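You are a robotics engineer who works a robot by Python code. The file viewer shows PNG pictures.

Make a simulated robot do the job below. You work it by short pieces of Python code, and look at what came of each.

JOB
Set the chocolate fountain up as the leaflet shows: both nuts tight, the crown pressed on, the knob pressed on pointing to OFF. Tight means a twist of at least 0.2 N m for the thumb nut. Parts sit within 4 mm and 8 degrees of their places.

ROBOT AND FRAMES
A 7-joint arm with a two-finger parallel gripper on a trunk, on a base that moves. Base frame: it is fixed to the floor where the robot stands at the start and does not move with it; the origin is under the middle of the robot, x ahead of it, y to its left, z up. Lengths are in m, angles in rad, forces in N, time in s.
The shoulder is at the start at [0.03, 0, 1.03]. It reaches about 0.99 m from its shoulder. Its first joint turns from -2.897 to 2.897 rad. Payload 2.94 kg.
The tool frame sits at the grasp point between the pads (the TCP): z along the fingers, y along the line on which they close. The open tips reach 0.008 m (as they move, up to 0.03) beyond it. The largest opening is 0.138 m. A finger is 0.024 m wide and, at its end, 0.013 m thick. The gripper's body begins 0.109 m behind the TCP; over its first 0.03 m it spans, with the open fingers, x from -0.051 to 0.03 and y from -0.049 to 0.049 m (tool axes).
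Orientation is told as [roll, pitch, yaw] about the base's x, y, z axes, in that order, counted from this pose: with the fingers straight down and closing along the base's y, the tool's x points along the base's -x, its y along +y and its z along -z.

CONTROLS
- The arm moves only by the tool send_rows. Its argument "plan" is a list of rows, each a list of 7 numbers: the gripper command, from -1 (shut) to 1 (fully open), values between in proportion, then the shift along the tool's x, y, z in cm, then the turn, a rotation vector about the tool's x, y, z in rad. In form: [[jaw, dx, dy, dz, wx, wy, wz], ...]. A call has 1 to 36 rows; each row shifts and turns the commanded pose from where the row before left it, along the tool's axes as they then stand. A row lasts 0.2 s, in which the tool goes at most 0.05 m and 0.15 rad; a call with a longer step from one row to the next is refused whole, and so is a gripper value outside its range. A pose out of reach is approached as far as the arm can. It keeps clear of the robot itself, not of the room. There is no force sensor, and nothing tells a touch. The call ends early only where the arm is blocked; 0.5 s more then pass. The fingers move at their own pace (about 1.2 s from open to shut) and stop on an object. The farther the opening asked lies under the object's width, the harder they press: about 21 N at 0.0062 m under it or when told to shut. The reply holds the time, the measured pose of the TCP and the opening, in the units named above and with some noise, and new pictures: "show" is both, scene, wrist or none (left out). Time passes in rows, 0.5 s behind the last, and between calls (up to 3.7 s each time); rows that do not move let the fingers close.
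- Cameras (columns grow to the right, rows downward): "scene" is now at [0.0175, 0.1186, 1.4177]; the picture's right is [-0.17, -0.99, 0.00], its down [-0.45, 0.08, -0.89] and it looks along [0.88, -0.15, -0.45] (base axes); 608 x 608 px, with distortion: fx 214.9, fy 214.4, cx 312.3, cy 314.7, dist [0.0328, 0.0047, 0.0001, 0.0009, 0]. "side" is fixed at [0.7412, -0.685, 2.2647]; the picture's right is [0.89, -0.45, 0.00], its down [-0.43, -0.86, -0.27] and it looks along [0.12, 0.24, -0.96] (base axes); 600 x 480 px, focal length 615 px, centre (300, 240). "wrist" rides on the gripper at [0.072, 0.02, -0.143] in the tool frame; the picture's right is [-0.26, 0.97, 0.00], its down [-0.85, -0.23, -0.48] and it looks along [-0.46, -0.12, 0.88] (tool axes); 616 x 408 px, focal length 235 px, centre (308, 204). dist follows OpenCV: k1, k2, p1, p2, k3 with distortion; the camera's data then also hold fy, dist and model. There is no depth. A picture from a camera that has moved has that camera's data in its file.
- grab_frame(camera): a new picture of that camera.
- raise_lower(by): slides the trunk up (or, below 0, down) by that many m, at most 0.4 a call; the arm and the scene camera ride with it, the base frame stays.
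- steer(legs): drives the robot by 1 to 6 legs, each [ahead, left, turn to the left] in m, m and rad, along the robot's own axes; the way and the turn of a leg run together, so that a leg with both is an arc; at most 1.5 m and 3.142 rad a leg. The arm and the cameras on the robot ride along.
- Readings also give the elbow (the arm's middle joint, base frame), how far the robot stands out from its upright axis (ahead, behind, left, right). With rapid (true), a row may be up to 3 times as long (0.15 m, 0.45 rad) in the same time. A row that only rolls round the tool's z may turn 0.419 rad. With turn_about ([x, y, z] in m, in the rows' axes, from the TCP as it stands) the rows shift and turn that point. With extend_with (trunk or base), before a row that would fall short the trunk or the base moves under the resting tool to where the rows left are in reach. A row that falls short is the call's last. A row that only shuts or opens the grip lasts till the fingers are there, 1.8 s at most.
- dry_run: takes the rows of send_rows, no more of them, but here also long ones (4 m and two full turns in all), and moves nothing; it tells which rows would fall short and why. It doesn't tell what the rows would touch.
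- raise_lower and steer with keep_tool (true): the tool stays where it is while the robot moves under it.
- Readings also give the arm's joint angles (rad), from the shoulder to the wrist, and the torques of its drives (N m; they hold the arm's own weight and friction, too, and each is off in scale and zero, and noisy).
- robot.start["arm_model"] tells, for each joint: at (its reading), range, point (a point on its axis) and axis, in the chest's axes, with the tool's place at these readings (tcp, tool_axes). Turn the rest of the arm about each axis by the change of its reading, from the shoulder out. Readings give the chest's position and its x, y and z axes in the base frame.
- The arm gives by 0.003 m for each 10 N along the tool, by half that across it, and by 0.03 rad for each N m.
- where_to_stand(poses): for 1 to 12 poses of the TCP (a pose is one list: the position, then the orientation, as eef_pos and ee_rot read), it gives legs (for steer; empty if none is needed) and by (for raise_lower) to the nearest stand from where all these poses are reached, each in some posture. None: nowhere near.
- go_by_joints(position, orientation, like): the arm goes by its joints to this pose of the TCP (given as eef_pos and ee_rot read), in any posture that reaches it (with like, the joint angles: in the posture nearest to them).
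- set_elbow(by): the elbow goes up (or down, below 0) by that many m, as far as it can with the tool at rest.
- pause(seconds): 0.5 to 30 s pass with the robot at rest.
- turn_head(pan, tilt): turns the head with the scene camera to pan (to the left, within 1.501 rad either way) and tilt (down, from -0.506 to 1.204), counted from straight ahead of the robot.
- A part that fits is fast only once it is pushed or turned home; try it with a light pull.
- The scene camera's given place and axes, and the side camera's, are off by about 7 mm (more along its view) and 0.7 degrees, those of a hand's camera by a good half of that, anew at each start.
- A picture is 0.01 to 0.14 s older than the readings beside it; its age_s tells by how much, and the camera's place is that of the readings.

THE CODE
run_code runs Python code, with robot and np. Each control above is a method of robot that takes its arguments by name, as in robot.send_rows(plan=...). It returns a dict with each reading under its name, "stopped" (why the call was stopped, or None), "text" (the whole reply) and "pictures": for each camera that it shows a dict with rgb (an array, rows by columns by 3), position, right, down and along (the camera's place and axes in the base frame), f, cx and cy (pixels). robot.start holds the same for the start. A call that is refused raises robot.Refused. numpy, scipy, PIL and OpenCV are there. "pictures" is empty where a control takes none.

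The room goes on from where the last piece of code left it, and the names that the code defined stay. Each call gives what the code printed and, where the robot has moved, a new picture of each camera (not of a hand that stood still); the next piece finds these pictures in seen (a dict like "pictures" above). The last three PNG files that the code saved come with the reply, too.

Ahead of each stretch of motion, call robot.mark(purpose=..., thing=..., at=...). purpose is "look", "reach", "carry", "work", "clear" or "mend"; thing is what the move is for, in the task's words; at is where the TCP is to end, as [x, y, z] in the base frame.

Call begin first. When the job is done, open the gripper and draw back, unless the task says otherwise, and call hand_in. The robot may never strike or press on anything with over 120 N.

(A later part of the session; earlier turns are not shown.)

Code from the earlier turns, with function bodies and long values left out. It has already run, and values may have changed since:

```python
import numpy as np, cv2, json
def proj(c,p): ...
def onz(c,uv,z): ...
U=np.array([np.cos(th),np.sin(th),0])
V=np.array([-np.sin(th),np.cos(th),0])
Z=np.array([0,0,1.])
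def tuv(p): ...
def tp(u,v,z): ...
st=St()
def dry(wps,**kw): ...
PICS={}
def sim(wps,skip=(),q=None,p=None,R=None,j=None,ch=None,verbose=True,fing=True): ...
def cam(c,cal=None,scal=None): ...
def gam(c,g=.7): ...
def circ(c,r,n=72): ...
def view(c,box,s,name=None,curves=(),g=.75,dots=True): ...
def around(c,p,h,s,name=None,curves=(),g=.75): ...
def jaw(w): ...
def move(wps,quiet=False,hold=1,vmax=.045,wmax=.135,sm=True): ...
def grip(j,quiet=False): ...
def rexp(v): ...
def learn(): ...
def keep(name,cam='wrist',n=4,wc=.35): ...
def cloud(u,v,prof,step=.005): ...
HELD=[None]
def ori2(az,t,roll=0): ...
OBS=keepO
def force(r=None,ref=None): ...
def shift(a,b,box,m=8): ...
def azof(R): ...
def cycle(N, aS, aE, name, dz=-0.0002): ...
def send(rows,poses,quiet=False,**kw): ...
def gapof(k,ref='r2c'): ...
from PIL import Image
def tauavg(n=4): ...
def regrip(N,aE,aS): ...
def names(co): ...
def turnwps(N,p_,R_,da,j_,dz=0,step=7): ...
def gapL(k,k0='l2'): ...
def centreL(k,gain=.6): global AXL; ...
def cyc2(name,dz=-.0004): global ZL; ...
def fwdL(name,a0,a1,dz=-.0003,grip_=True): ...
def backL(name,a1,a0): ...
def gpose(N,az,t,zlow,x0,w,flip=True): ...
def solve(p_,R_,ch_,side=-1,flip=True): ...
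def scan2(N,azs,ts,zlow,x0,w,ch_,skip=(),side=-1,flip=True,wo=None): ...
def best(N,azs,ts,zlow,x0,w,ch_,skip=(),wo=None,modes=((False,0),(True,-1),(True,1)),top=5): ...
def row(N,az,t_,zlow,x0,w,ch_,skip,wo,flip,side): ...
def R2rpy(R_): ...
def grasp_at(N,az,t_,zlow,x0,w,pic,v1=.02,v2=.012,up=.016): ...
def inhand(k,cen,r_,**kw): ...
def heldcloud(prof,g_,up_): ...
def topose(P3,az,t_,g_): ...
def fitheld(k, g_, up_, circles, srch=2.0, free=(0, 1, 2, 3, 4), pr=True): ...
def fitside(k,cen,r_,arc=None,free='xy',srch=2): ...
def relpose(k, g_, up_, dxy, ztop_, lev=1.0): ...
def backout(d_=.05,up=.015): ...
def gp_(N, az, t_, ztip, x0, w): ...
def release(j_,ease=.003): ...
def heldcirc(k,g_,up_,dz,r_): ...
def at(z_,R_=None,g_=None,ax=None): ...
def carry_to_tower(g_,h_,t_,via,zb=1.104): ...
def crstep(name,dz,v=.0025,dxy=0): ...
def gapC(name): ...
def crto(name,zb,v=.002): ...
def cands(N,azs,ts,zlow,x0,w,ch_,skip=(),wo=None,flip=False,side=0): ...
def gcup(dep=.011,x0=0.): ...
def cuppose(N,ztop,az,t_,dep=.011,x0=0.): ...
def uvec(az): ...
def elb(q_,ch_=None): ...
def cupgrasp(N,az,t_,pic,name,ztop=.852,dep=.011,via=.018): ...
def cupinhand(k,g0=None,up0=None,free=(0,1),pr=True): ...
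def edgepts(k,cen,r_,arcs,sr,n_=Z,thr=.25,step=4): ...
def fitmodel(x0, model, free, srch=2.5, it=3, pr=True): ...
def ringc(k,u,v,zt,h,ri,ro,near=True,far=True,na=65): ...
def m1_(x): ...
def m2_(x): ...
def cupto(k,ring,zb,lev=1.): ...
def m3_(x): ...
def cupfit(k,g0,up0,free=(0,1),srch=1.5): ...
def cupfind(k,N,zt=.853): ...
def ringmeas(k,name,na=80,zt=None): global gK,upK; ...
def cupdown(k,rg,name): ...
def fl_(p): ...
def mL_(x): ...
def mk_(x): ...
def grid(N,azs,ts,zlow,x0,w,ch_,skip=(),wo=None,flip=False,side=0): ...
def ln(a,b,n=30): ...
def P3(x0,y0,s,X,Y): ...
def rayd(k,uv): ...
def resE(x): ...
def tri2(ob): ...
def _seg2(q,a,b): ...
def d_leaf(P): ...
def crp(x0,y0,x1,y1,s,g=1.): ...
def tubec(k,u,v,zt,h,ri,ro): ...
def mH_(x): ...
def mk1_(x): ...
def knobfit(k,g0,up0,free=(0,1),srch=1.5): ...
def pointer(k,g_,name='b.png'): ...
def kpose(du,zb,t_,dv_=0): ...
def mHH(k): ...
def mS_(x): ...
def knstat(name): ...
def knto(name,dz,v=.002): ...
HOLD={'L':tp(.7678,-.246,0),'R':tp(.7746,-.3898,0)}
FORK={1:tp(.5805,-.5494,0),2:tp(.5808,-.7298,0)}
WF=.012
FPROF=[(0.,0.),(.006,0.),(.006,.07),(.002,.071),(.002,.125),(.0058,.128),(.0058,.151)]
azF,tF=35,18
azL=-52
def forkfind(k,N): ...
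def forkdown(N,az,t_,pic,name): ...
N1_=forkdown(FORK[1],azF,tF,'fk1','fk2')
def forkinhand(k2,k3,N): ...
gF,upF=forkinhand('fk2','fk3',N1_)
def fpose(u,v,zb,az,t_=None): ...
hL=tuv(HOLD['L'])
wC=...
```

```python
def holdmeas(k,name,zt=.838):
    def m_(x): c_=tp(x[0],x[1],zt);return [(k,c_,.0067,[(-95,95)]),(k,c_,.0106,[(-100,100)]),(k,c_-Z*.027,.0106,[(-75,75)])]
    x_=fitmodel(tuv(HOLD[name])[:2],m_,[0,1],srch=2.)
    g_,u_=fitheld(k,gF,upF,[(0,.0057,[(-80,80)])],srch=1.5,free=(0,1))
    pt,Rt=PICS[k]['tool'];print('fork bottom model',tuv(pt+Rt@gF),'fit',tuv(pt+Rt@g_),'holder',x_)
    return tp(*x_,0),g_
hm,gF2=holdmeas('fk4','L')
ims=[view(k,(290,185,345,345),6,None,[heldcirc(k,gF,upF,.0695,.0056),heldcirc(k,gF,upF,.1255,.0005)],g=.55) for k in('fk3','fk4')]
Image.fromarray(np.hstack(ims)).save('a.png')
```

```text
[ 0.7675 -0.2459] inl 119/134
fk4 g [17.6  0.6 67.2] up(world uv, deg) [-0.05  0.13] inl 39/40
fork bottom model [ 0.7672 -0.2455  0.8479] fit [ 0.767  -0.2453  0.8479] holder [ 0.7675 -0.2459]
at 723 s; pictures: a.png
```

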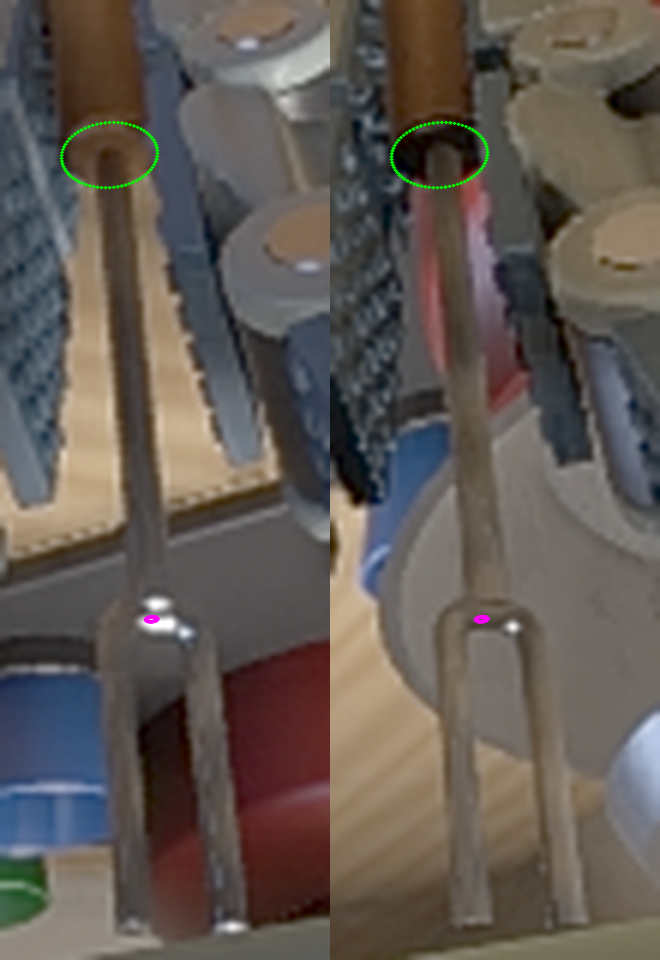

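```python
gF=(gF+gF2)/2;HOLD['L']=hm
REFF=np.array(st.last['joint torques'])
def fkstat(name,k0):
    keep(name,n=6,wc=0);pt,Rt=PICS[name]['tool']
    print(name,'cmd %.4f'%(st.p+st.R@gF)[2],'fork bottom',tuv(pt+Rt@gF),'F',force(st.last,REFF),'handle in hand',shift(PICS[k0],PICS[name],(300,195,318,218)))
    view(name,(270,115,340,225),8,'a.png',[heldcirc(name,gF,upF,0,.006)[::3],heldcirc(name,gF,upF,.0695,.0056)[::3]],g=.55)
pt,Rt=PICS['fk4']['tool'];p1,R1=relpose('fk4',gF,upF,(hm-(pt+Rt@gF))*[1,1,0],.842,1.)
move([(p1,R1,None,.003),(p1-Z*.011,R1,None,.003)],quiet=True)
fkstat('fk5','fk4')
```

```text
fk5 cmd 0.8319 fork bottom [ 0.7688 -0.2465  0.8316] F [-0.24 -0.16  0.54  0.11  0.12  0.03] handle in hand [0.0092 0.0082]
at 725 s; pictures: scene, wrist, side, a.png
```

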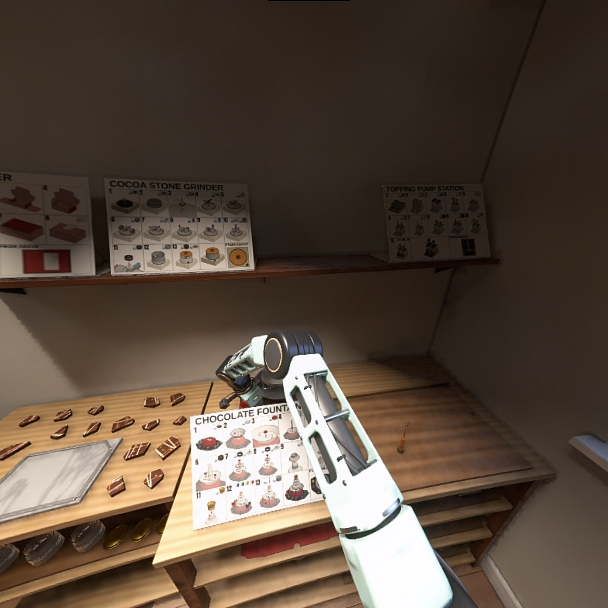

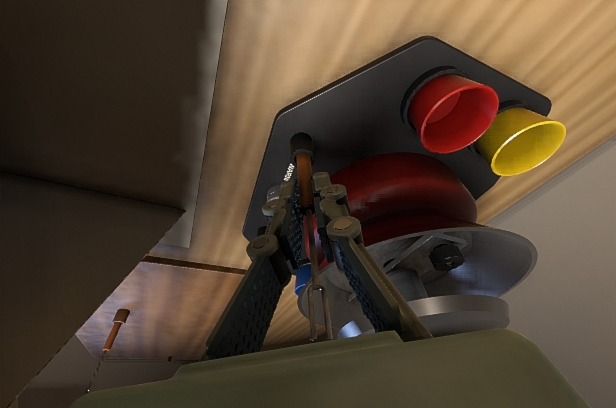

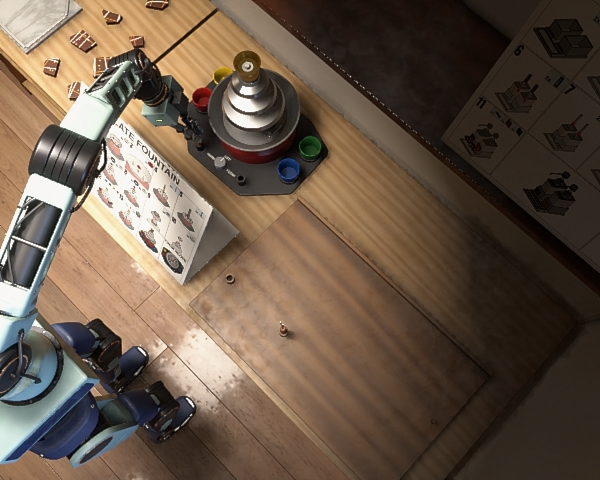

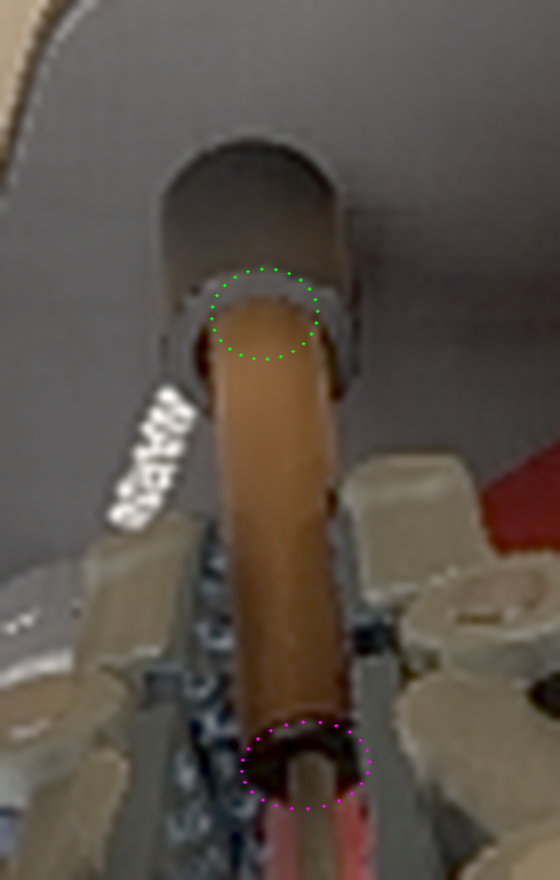

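```python
move([(st.p-Z*.0215-U*.0005+V*.0002,None,None,.006)],quiet=True)
fkstat('fk6','fk4')
```

```text
fk6 cmd 0.8104 fork bottom [ 0.7683 -0.2471  0.8112] F [ 0.25  0.18 -1.66 -0.06  0.05 -0.03] handle in hand [ 0.0028 -0.0058]
at 727 s; pictures: scene, wrist, side, a.png
```

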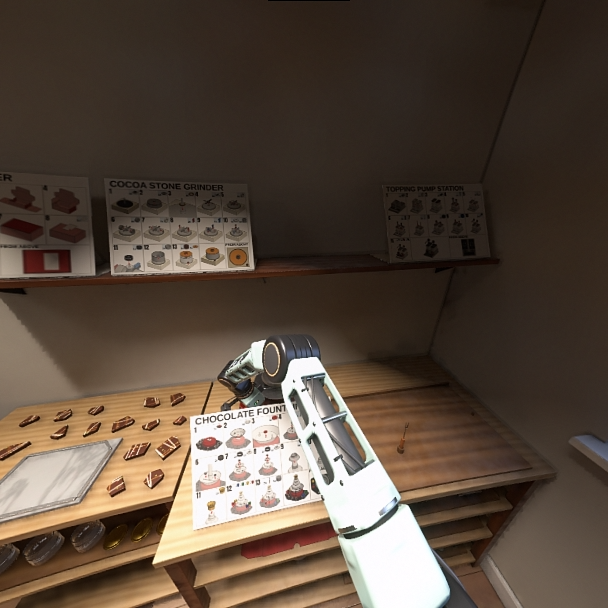

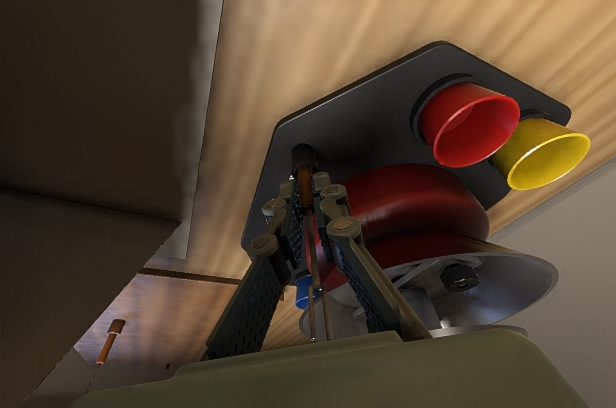

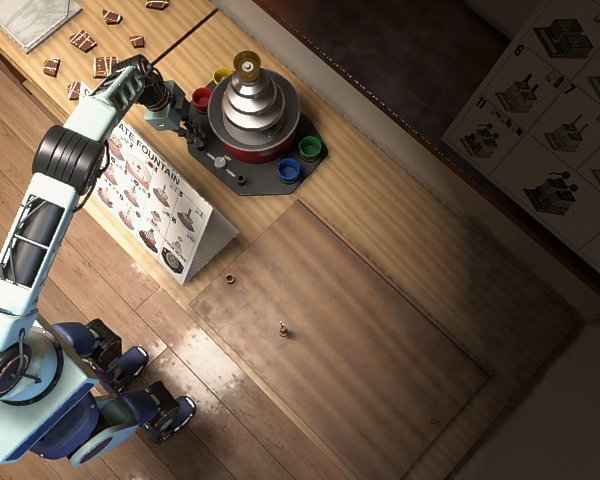

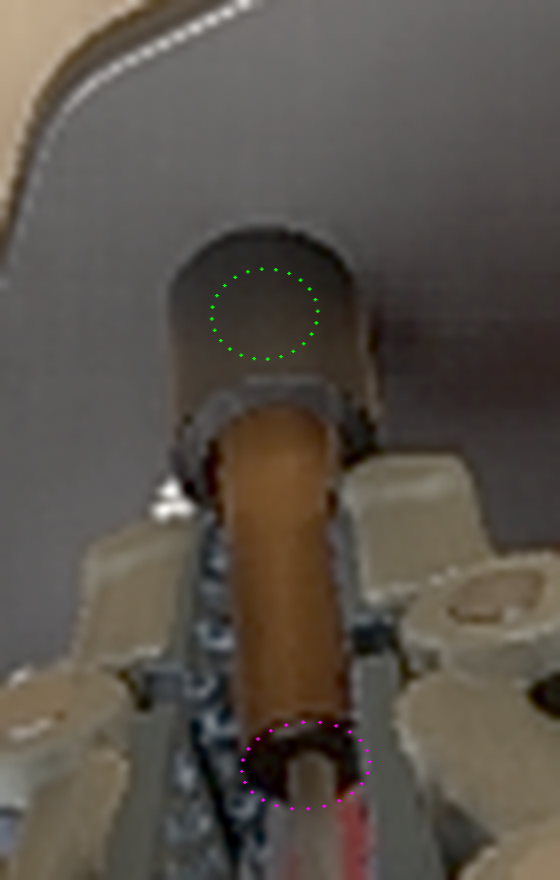

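```python
HELD[0]=None
OBS['forkL']=cloud(*tuv(HOLD['L'])[:2],[(r_,z_+.811) for r_,z_ in [(.006,.027)]+FPROF[2:]])
tF=20;azR=60;azF2=-33
pF,RF=gpose(FORK[2],azF2,tF,.85,.004,WF,False);hovF=pF+Z*.035
wO=[(st.p+Z*.045-uvec(azL)*.006,st.R,None,.018),(st.p+Z*.13-uvec(azL)*.008,st.R,None,.03),(tp(.77,-.29,1.06),ori2(-45,18),jaw(.04)),(tp(.76,-.48,1.07),ori2(-35,18),None),(tp(.65,-.67,1.07),RF,None),(pF+Z*.15,RF,None),(pF+Z*.10,RF,None,.03),(hovF,RF,None,.022)]
q_=None;p0_,R0_,j0_=st.p,st.R,jaw(.03)
for w in wO+[(pF,RF,None)]:
    q_=sim([w],q=q_,p=p0_,R=R0_,j=j0_);p0_,R0_=w[0],w[1];j0_=w[2] if w[2] is not None else j0_
gFs,upFs=gF,upF
gF=RF.T@(FORK[2]+Z*.811-pF);upF=RF.T@Z;HELD[0]=heldcloud(FPROF,gF,upF);hR=tuv(HOLD['R'])
print('carry')
wC=[(pF+Z*.045,RF,None),(*fpose(.66,-.67,.90,5),None),(*fpose(.76,-.53,.92,50),None),(*fpose(.772,-.42,.885,azR),None),(*fpose(hR[0],hR[1],.849,azR),None),(*fpose(hR[0],hR[1],.811,azR),None)]
for w in wC:
    q_=sim([w],q=q_,p=p0_,R=R0_,j=jaw(WF),skip=('fork2','holdR'));p0_,R0_=w[0],w[1]
HELD[0]=None
```

```text
n 3 ikerr 0.0000 q [-0.25  1.04  0.39  1.28 -0.81  0.98  1.87] limit margin 0.97 clear [((0.009, 1), 'forkL'), ((0.022, 2), 'bowl'), ((0.025, 0), 'holdL'), ((0.027, 2), 'ltop'), ((0.029, 1), 'leaf'), ((0.033, 0), 'motor')]
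n 3 ikerr 0.0000 q [-0.23  0.91  0.44  1.28 -0.75  1.1   1.8 ] limit margin 0.91 clear [((0.009, 0), 'forkL'), ((0.021, 0), 'bowl'), ((0.032, 0), 'ltop'), ((0.033, 0), 'leaf'), ((0.058, 1), 'tierLf')]
n 4 ikerr 0.0000 q [-0.08  0.77  0.49  1.39 -0.74  1.06  1.6 ] limit margin 0.92 clear [((0.029, 0), 'forkL'), ((0.053, 2), 'tierMf'), ((0.057, 3), 'tierSf'), ((0.058, 0), 'leaf'), ((0.059, 0), 'ltop')]
n 10 ikerr 0.0000 q [ 0.36  0.61  0.54  1.66 -0.71  0.81  1.14] limit margin 0.91 clear [((0.052, 0), 'tierMf'), ((0.054, 0), 'tierSf')]
n 11 ikerr 0.0000 q [ 0.9   0.42  0.6   1.98 -0.61  0.53  0.68] limit margin 0.58 clear []
n 6 ikerr 0.0000 q [ 1.1   0.41  0.57  2.14 -0.63  0.36  0.53] limit margin 0.43 clear [((0.04, 5), 'fork2')]
n 2 ikerr 0.0000 q [ 0.93  0.5   0.37  2.16 -0.79  0.22  0.69] limit margin 0.41 clear [((0.014, 1), 'fork2')]
n 3 ikerr 0.0000 q [ 0.63  0.64  0.03  2.15 -0.91  0.    0.87] limit margin 0.41 clear [((0.014, 0), 'fork2')]
n 2 ikerr 0.0000 q [ 0.49  0.74 -0.14  2.13 -0.87 -0.12  0.89] limit margin 0.43 clear [((0.014, 1), 'fork2'), ((0.058, 1), 'table')]
carry
n 3 ikerr 0.0000 q [ 0.68  0.62  0.09  2.15 -0.94  0.04  0.89] limit margin 0.41 clear [((0.035, 0), 'table')]
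n 9 ikerr 0.0000 q [ 1.2   0.8   0.85  1.97 -0.92  0.44  0.13] limit margin 0.43 clear []
n 10 ikerr 0.0000 q [ 0.98  1.12  1.14  1.59 -0.88  0.87 -0.57] limit margin 0.62 clear []
n 6 ikerr 0.0000 q [ 0.77  1.19  1.11  1.56 -0.94  0.84 -0.55] limit margin 0.87 clear [((0.04, 5), 'bowl'), ((0.041, 5), 'ltop'), ((0.042, 5), 'leaf')]
n 3 ikerr 0.0000 q [ 0.69  1.23  1.05  1.55 -0.99  0.77 -0.49] limit margin 0.83 clear [((0.021, 2), 'bowl'), ((0.029, 2), 'ltop'), ((0.03, 2), 'leaf'), ((0.045, 2), 'motor'), ((0.055, 2), 'knobf'), ((0.058, 2), 'table')]
n 2 ikerr 0.0000 q [ 0.67  1.29  1.    1.53 -1.03  0.72 -0.48] limit margin 0.77 clear [((0.02, 1), 'table'), ((0.023, 0), 'bowl'), ((0.035, 0), 'ltop'), ((0.035, 1), 'motor'), ((0.037, 0), 'leaf'), ((0.044, 1), 'knobf')]
at 727 s; pictures: none, as the robot has not moved
```

```python
print(dry(wO))
robot.mark(purpose='clear',thing='fork',at=[float(x) for x in wO[1][0]])
release(jaw(.03),ease=.0004)
keep('fk7',n=6,wc=0)
robot.mark(purpose='reach',thing='second fork',at=[float(x) for x in pF])
move(wO);learn()
keep('fm1',n=8)
xf=forkfind('fm1',FORK[2])
view('fk7',(240,110,380,340),4.3,'b.png',[],g=.55);
```

```text
('every row is in reach', 25)
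t 733.7 tcp [ 0.5751 -0.728   0.9162] err mm [-0.6 -1.5  0.1] rot mrad [ 1.  2. -3.] w 0.0395 
  q [0.637, 0.641, 0.031, 2.149, -0.848, 0.01, 0.812] tau [-0.43, -13.58, -0.19, -4.34, -0.09, -0.25, 0.05] chest z 1.2206
[ 0.5813 -0.731   0.5806 -0.7306] inl 118/155
box (np.int64(265), np.int64(118)) s 11
at 734 s; pictures: scene, wrist, side, a.png, b.png
```

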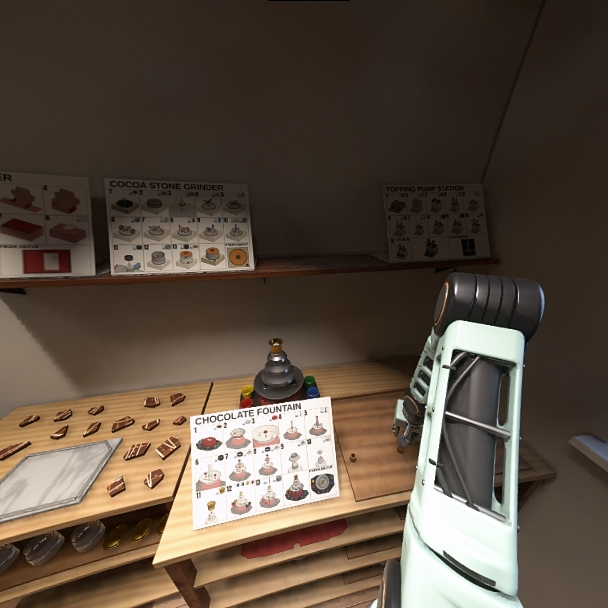

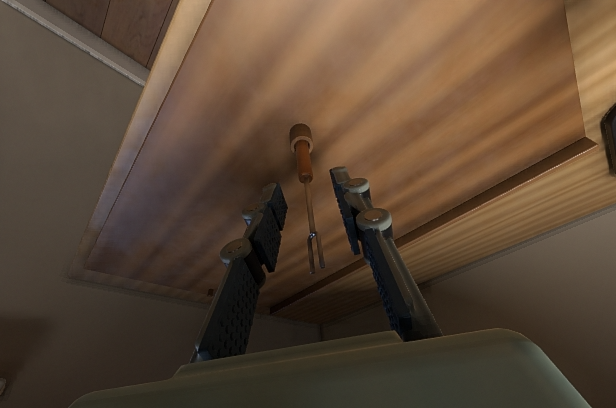

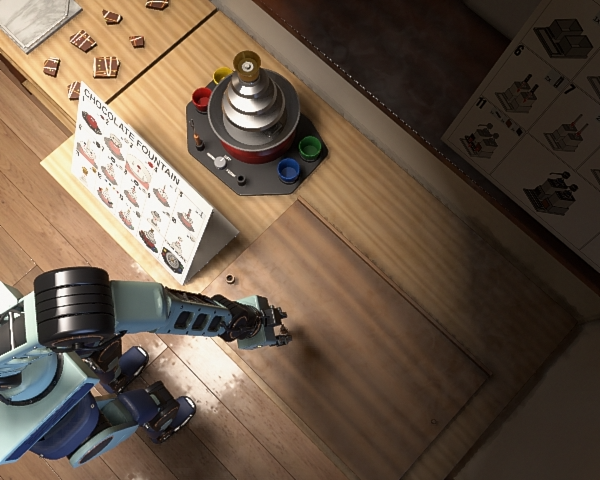

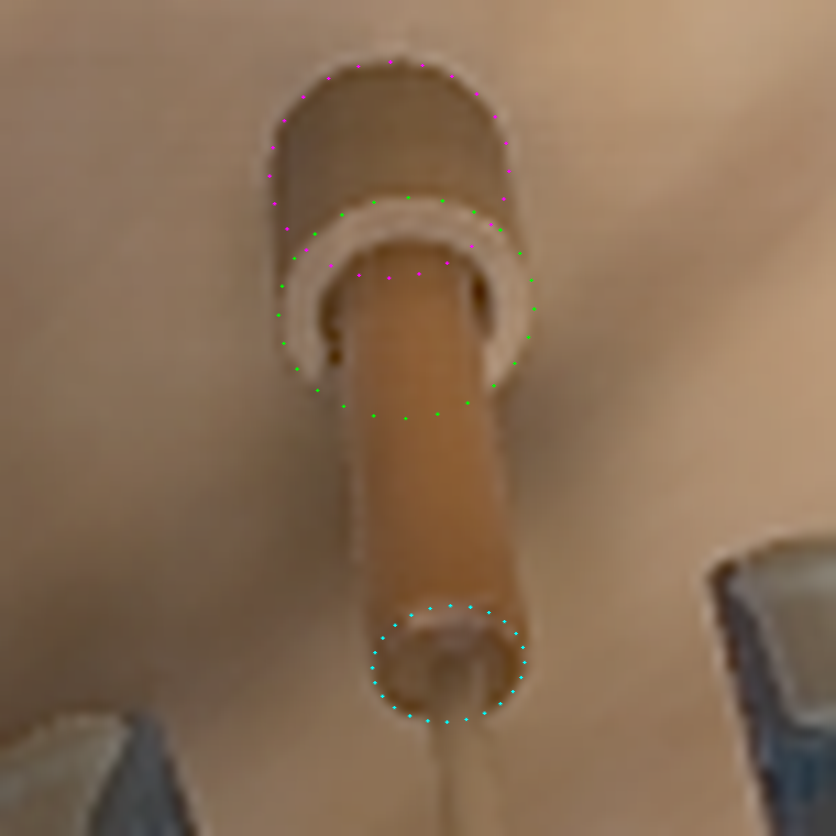

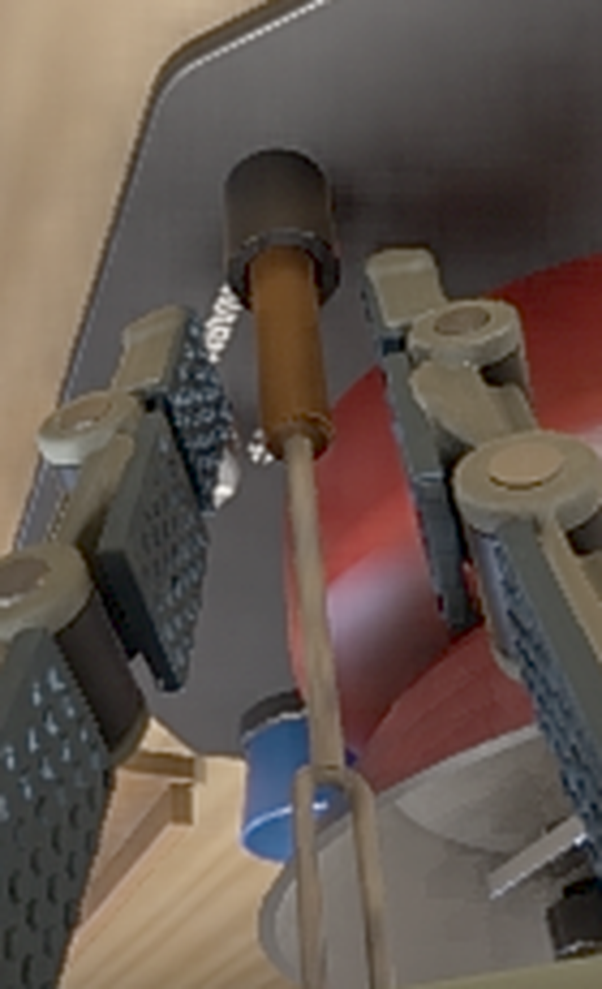

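```python
FORK[2]=tp(.581,-.7308,0)
N2_=forkdown(FORK[2]+st.R[:,1]*[1,1,0]*.0003,azF2,tF,'fm1','fm2')
pt,Rt=PICS['fm2']['tool'];yy_=(Rt.T@(N2_+Z*.865-pt))[1]
if abs(yy_+.0003)<.0015:
    grip(-1);keep('fm3',n=8,wc=0)
    gF,upF=forkinhand('fm2','fm3',N2_);print(gF*1e3,upF)
    ims=[view(k,(270,120,350,345),4.5,None,[heldcirc(k,gF,upF,.0695,.0056)[::3],heldcirc(k,gF,upF,.1255,.0005)],g=.55) for k in('fm2','fm3')]
    Image.fromarray(np.hstack(ims)).save('a.png')
```

```text
[ 0.5803 -0.7309] inl 82/152
handle at .865 in tool mm [-0.2 -1.7 17.8]
t 736.7 tcp [ 0.5759 -0.7263  0.8817] err mm [-0.6  0.1  0.7] rot mrad [2. 3. 4.] w 0.0121 
  q [0.48, 0.744, -0.145, 2.126, -0.951, -0.12, 0.967] tau [-0.84, -13.84, -0.85, -3.42, -0.08, -0.24, 0.01] chest z 1.2208
lean deg [1.05 0.79] (304, 277, 326, 299) [ 5.3995 -0.3206]
[18.1193 -1.4608 68.6068] [-0.3462  0.0216 -0.9379]
at 737 s; pictures: scene, wrist, side, a.png
```

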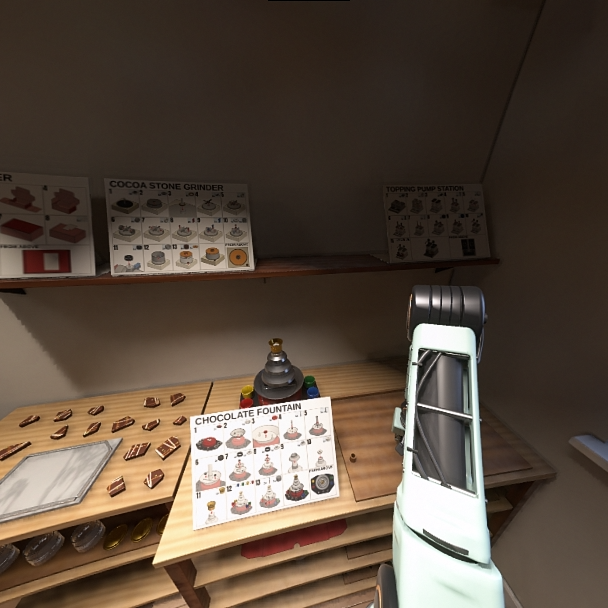

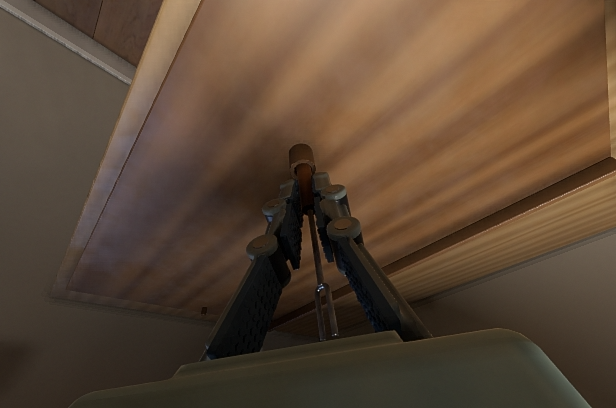

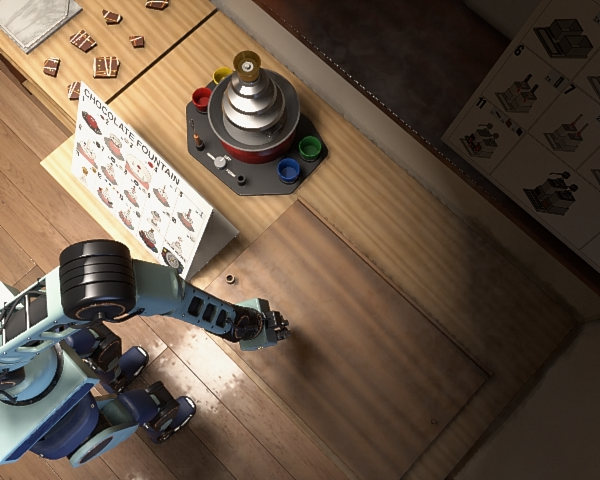

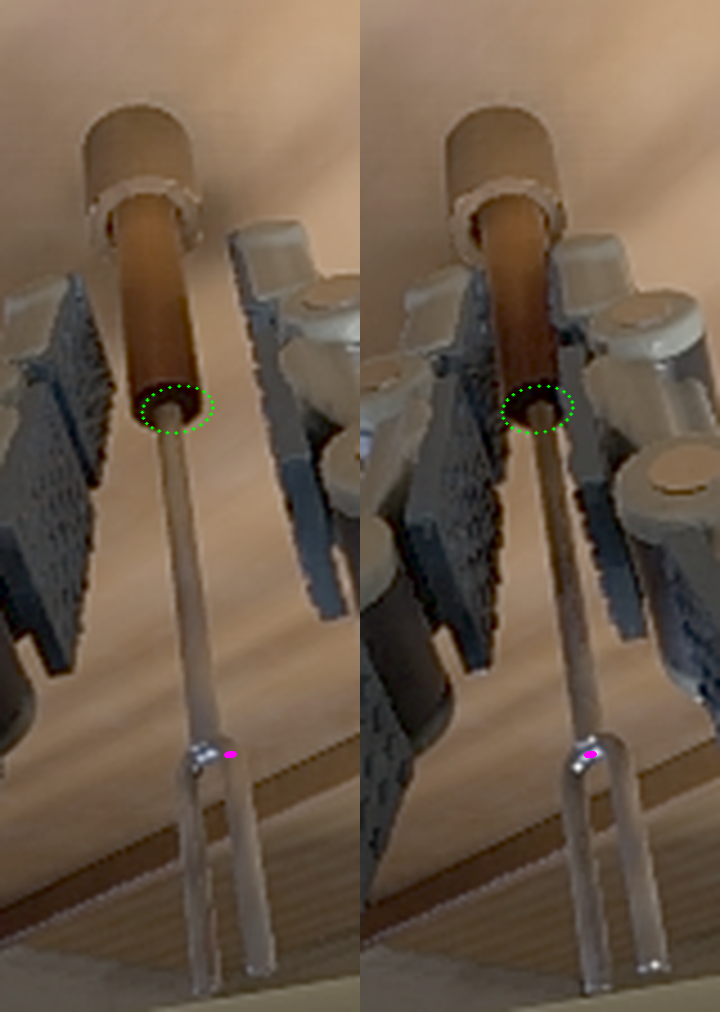

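```python
HELD[0]=heldcloud(FPROF,gF,upF)
OBS['fork2']=cloud(*tuv(FORK[2])[:2],[(.011,.811),(.011,.834)])
wC=[(st.p+Z*.015,st.R,None,.008),(st.p+Z*.048,st.R,None,.02),(*fpose(.66,-.67,.90,5),None),(*fpose(.76,-.53,.92,50),None),(*fpose(.773,-.42,.89,azR),None,.03),(*fpose(hR[0],hR[1]-.002,.867,azR),None,.016),(*fpose(hR[0],hR[1],.849,azR),None,.009)]
q_=sim(wC,skip=('fork2',),j=jaw(WF))
robot.mark(purpose='carry',thing='second fork',at=[float(x) for x in fpose(hR[0],hR[1],.811,azR)[0]])
move(wC);learn()
keep('fm4',n=8,wc=0)
hm,gF2=holdmeas('fm4','R')
view('fm4',(270,115,340,225),9,'a.png',[heldcirc('fm4',gF2,upF,0,.006)[::2],heldcirc('fm4',gF,upF,.0695,.0056)[::2],circ(hm+Z*.838,.0066,24),circ(hm+Z*.838,.0106,24)],g=.55)
ims=[view(k,(290,185,345,345),6,None,[heldcirc(k,gF,upF,.0695,.0056)[::3],heldcirc(k,gF,upF,.1255,.0005)],g=.55) for k in('fm3','fm4')]
Image.fromarray(np.hstack(ims)).save('b.png')
```

```text
n 33 ikerr 0.0000 q [ 0.71  1.26  1.08  1.53 -1.    0.81 -0.5 ] limit margin 0.41 clear [((0.012, 32), 'holdR'), ((0.019, 29), 'bowl'), ((0.027, 0), 'table'), ((0.032, 31), 'leaf'), ((0.032, 32), 'ltop'), ((0.046, 32), 'motor')]
t 742.4 tcp [ 0.7704 -0.396   0.9204] err mm [-0.9 -0.3  0.8] rot mrad [-0. -4. -2.] w 0.0121 
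  q [0.707, 1.25, 1.077, 1.541, -0.993, 0.799, -0.494] tau [0.36, -17.13, 8.95, -2.72, 0.06, -0.35, 0.03] chest z 1.2203
[ 0.7741 -0.3883] inl 120/131
fm4 g [18.4 -0.7 68.5] up(world uv, deg) [-0.24  0.02] inl 40/40
fork bottom model [ 0.7741 -0.3901  0.8498] fit [ 0.7732 -0.39    0.8498] holder [ 0.7741 -0.3883]
at 742 s; pictures: scene, wrist, side, a.png, b.png
```

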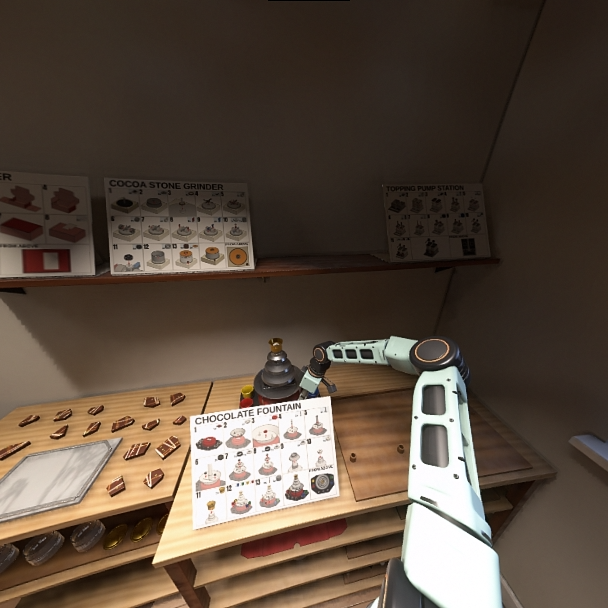

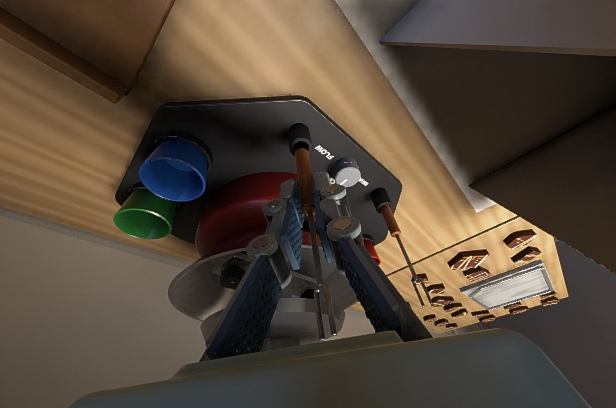

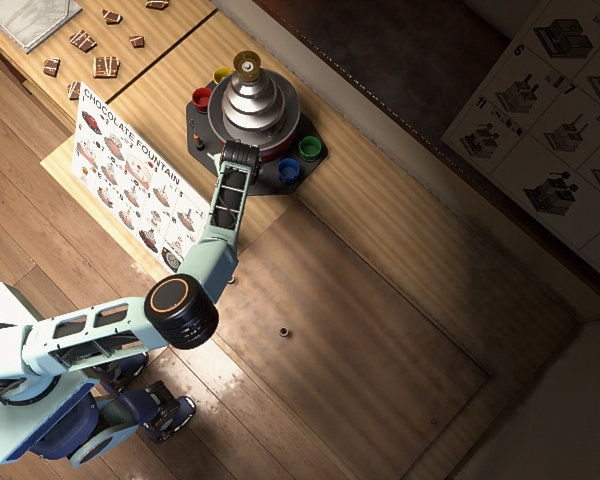

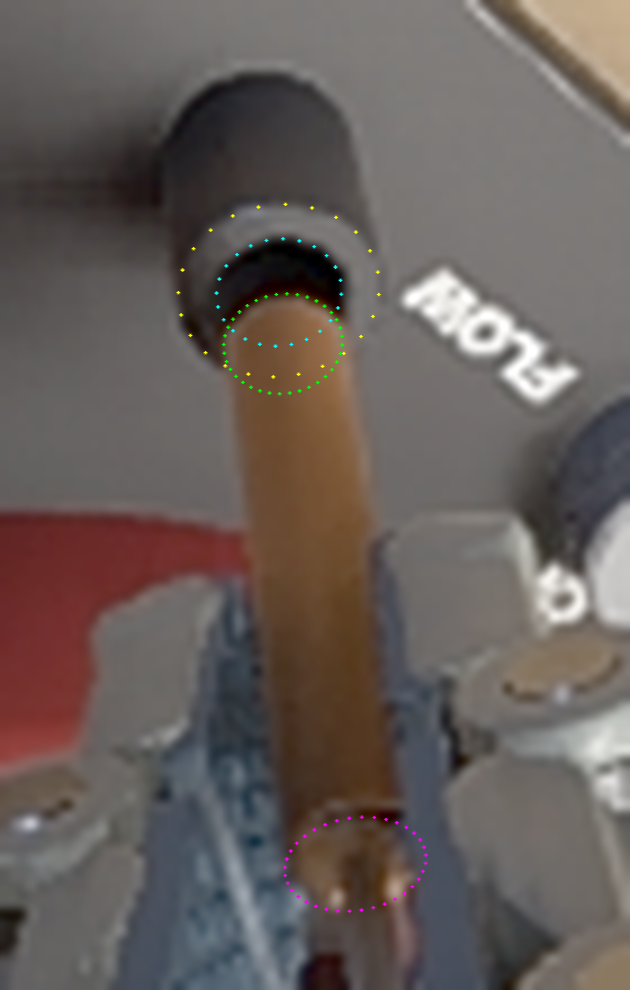

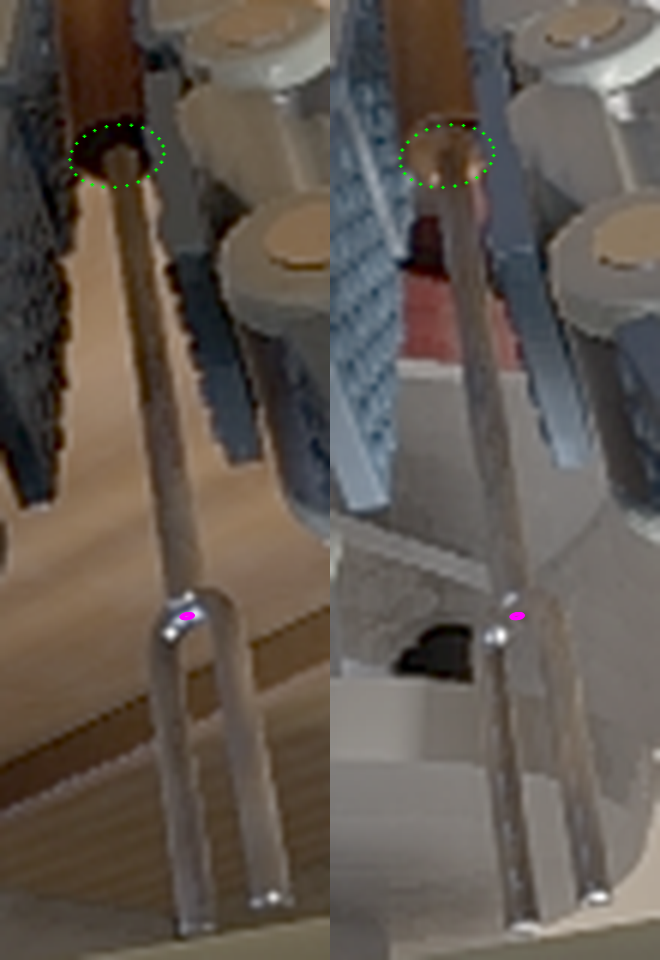

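```python
top_=gF+upF*.1255;gF=gF2;upF=(top_-gF)/np.linalg.norm(top_-gF)
hm=tp(.7739,-.3887,0);HOLD['R']=hm
REFF=np.array(st.last['joint torques'])
pt,Rt=PICS['fm4']['tool'];p1,R1=relpose('fm4',gF,upF,(hm-(pt+Rt@gF))*[1,1,0],.843,1.)
move([(p1,R1,None,.003),(p1-Z*.011,R1,None,.003)],quiet=True)
fkstat('fm5','fm4')
```

```text
fm5 cmd 0.8313 fork bottom [ 0.7739 -0.3901  0.8314] F [ 1.62  1.31 -0.52 -0.17  0.47  0.19] handle in hand [-0.0412 -0.0597]
at 745 s; pictures: scene, wrist, side, a.png
```

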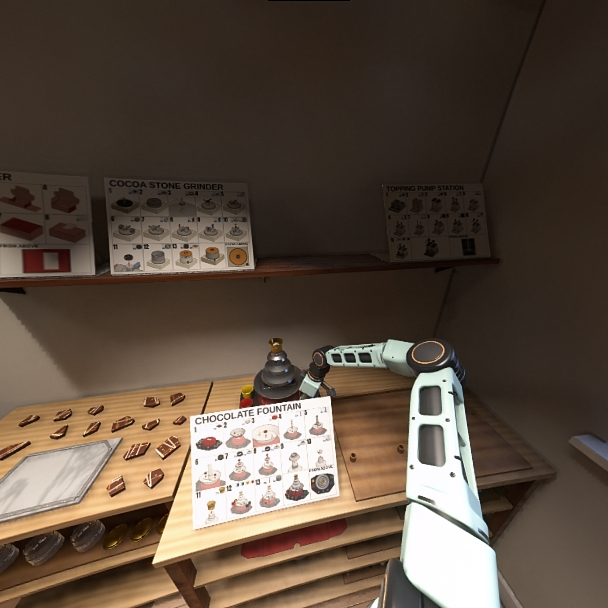

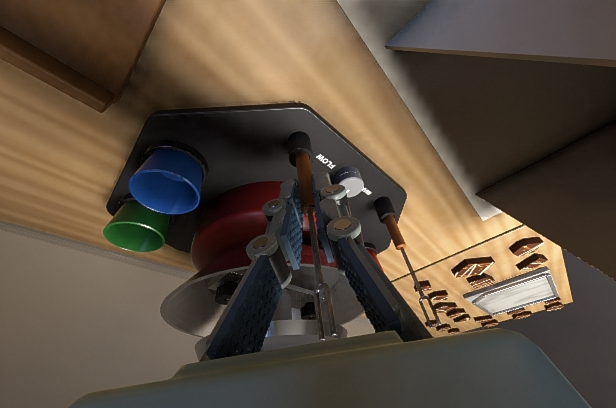

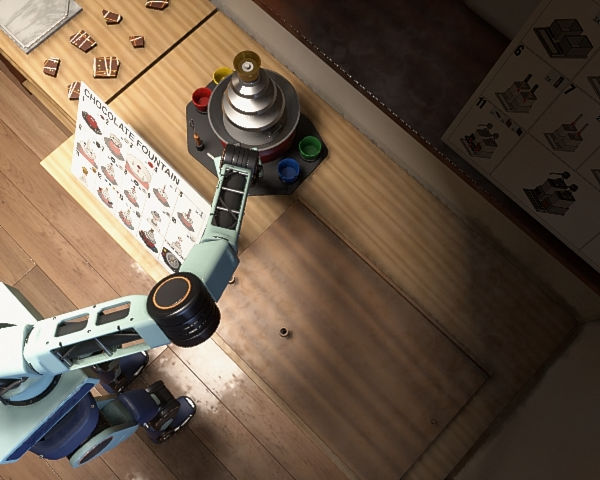

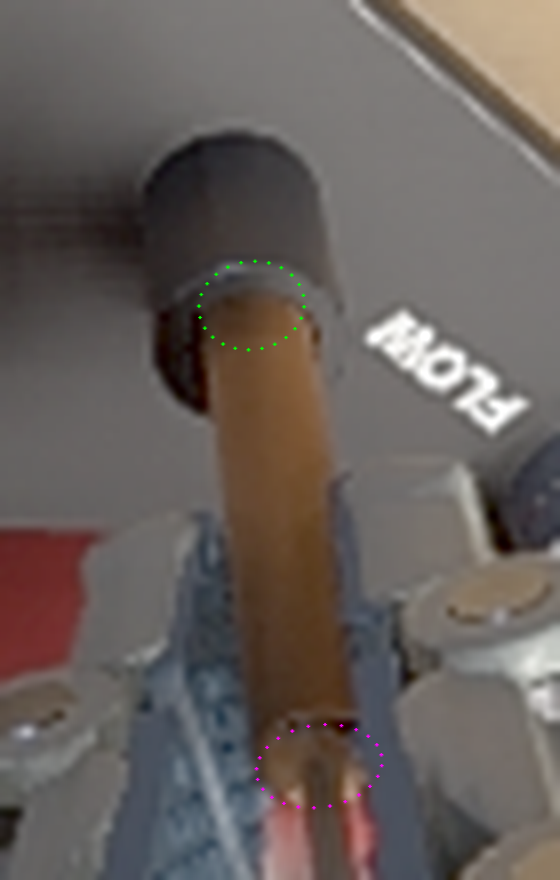

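```python
move([(st.p-Z*.0213+U*.0003,None,None,.006)],quiet=True)
fkstat('fm6','fm4')
HELD[0]=None
OBS['forkR']=cloud(*tuv(HOLD['R'])[:2],[(r_,z_+.811) for r_,z_ in [(.006,.027)]+FPROF[2:]])
wE=[(st.p+Z*.02-uvec(75)*.025,st.R,None,.016),(st.p+Z*.07-uvec(85)*.085,st.R,None,.03),(tp(.75,-.58,1.05),ori2(55,24),jaw(.138)),(tp(.66,-.66,1.17),ori2(48,28),None)]
q_=None;p0_,R0_,j0_=st.p,st.R,jaw(.03)
for w in wE:
    q_=sim([w],q=q_,p=p0_,R=R0_,j=j0_);p0_,R0_=w[0],w[1];j0_=w[2] if w[2] is not None else j0_
```

```text
fm6 cmd 0.8100 fork bottom [ 0.7742 -0.3888  0.8119] F [-0.26  0.75 -2.89 -0.17 -0.16 -0.12] handle in hand [-0.1061 -0.0179]
n 3 ikerr 0.0000 q [ 0.74  1.27  1.05  1.55 -1.    0.77 -0.54] limit margin 0.76 clear [((0.005, 1), 'forkR'), ((0.019, 0), 'holdR'), ((0.031, 0), 'bowl'), ((0.035, 2), 'leaf'), ((0.035, 2), 'ltop'), ((0.037, 0), 'motor')]
n 3 ikerr 0.0000 q [ 0.87  1.23  1.13  1.53 -0.92  0.89 -0.67] limit margin 0.80 clear [((0.024, 0), 'forkR'), ((0.038, 0), 'leaf'), ((0.039, 0), 'ltop'), ((0.053, 0), 'bowl'), ((0.058, 0), 'holdR')]
n 8 ikerr 0.0000 q [ 1.12  1.13  1.28  1.51 -0.8   1.03 -0.81] limit margin 0.85 clear [((0.027, 2), 'leaf'), ((0.027, 2), 'ltop')]
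n 9 ikerr 0.0000 q [ 1.52  0.99  1.52  1.62 -0.62  1.16 -0.86] limit margin 0.85 clear [((0.059, 0), 'leaf')]
at 746 s; pictures: scene, wrist, side, a.png
```

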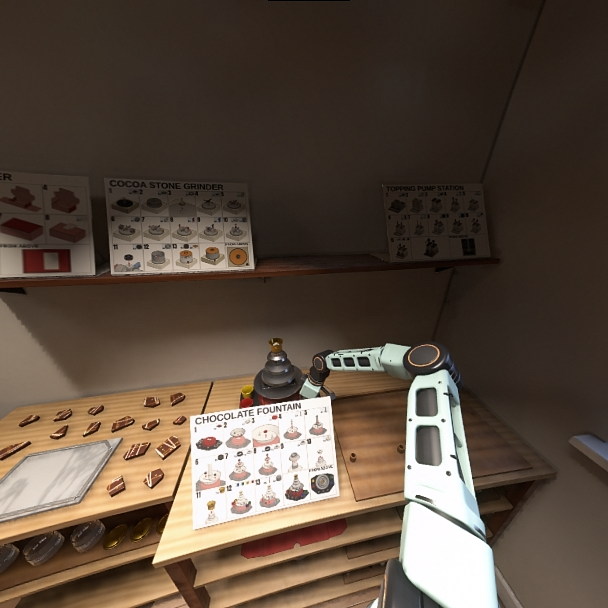

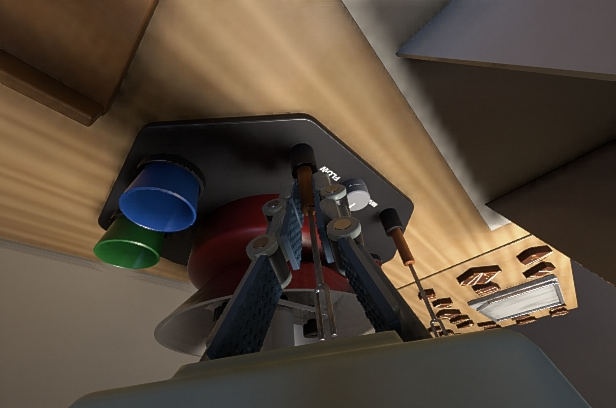

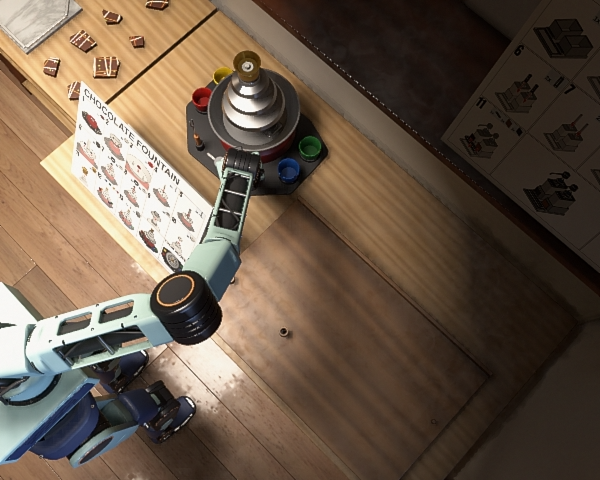

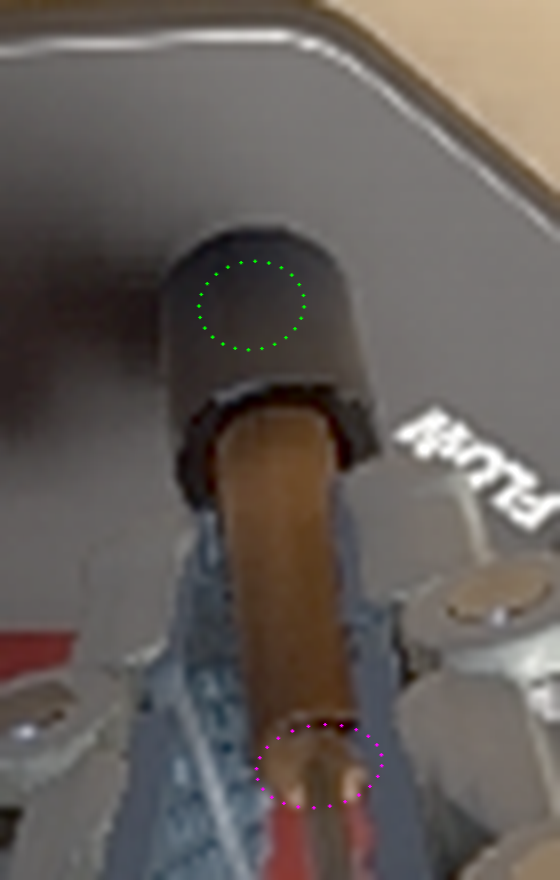

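```python
wE=[(st.p+Z*.025-uvec(62)*.026,st.R,None,.016),(st.p+Z*.07-uvec(85)*.085,st.R,None,.03),(tp(.765,-.57,1.03),ori2(58,24),jaw(.09)),(tp(.73,-.62,1.12),ori2(55,30),1.)]
q_=None;p0_,R0_,j0_=st.p,st.R,jaw(.032)
ok=True
for w in wE:
    q_=sim([w],q=q_,p=p0_,R=R0_,j=j0_);p0_,R0_=w[0],w[1];j0_=w[2] if w[2] is not None else j0_
robot.mark(purpose='clear',thing='second fork',at=[float(x) for x in wE[-1][0]])
release(jaw(.032),ease=.001)
keep('fm7',n=6,wc=0)
move(wE)
keep('end1',n=8);keep('ends','scene',n=8);keep('endd','side',n=8)
view('end1',(0,0,616,408),2.6,'a.png',[],g=.6)
around('ends',tp(.88,-.3116,.95),60,8,'b.png',[],g=.7)
Image.fromarray(gam(PICS['endd'],.7)).crop((170,35,345,210)).resize((1050,1050),Image.LANCZOS).save('c.png')
```

```text
n 3 ikerr 0.0000 q [ 0.75  1.26  1.05  1.57 -1.    0.77 -0.53] limit margin 0.77 clear [((0.009, 0), 'forkR'), ((0.022, 0), 'holdR'), ((0.029, 2), 'leaf'), ((0.029, 2), 'ltop'), ((0.031, 0), 'bowl'), ((0.038, 0), 'motor')]
n 3 ikerr 0.0000 q [ 0.87  1.23  1.13  1.53 -0.92  0.89 -0.67] limit margin 0.81 clear [((0.026, 0), 'forkR'), ((0.034, 0), 'leaf'), ((0.035, 0), 'ltop'), ((0.053, 0), 'bowl')]
n 7 ikerr 0.0000 q [ 1.06  1.19  1.26  1.45 -0.82  1.04 -0.86] limit margin 0.84 clear []
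n 6 ikerr 0.0000 q [ 1.27  1.12  1.42  1.48 -0.69  1.13 -0.92] limit margin 0.87 clear [((0.058, 0), 'leaf')]
t 750.4 tcp [ 0.7304 -0.6205  1.1193] err mm [ 0.4 -0.5 -0.7] rot mrad [-4.  3. -2.] w 0.1379 
  q [1.274, 1.127, 1.426, 1.478, -0.709, 1.138, -0.915] tau [-0.01, -15.1, 9.22, -3.57, 0.39, -0.34, 0.07] chest z 1.2223
box (np.int64(220), np.int64(318)) s 8
at 750 s; pictures: scene, wrist, side, a.png, b.png, c.png
```

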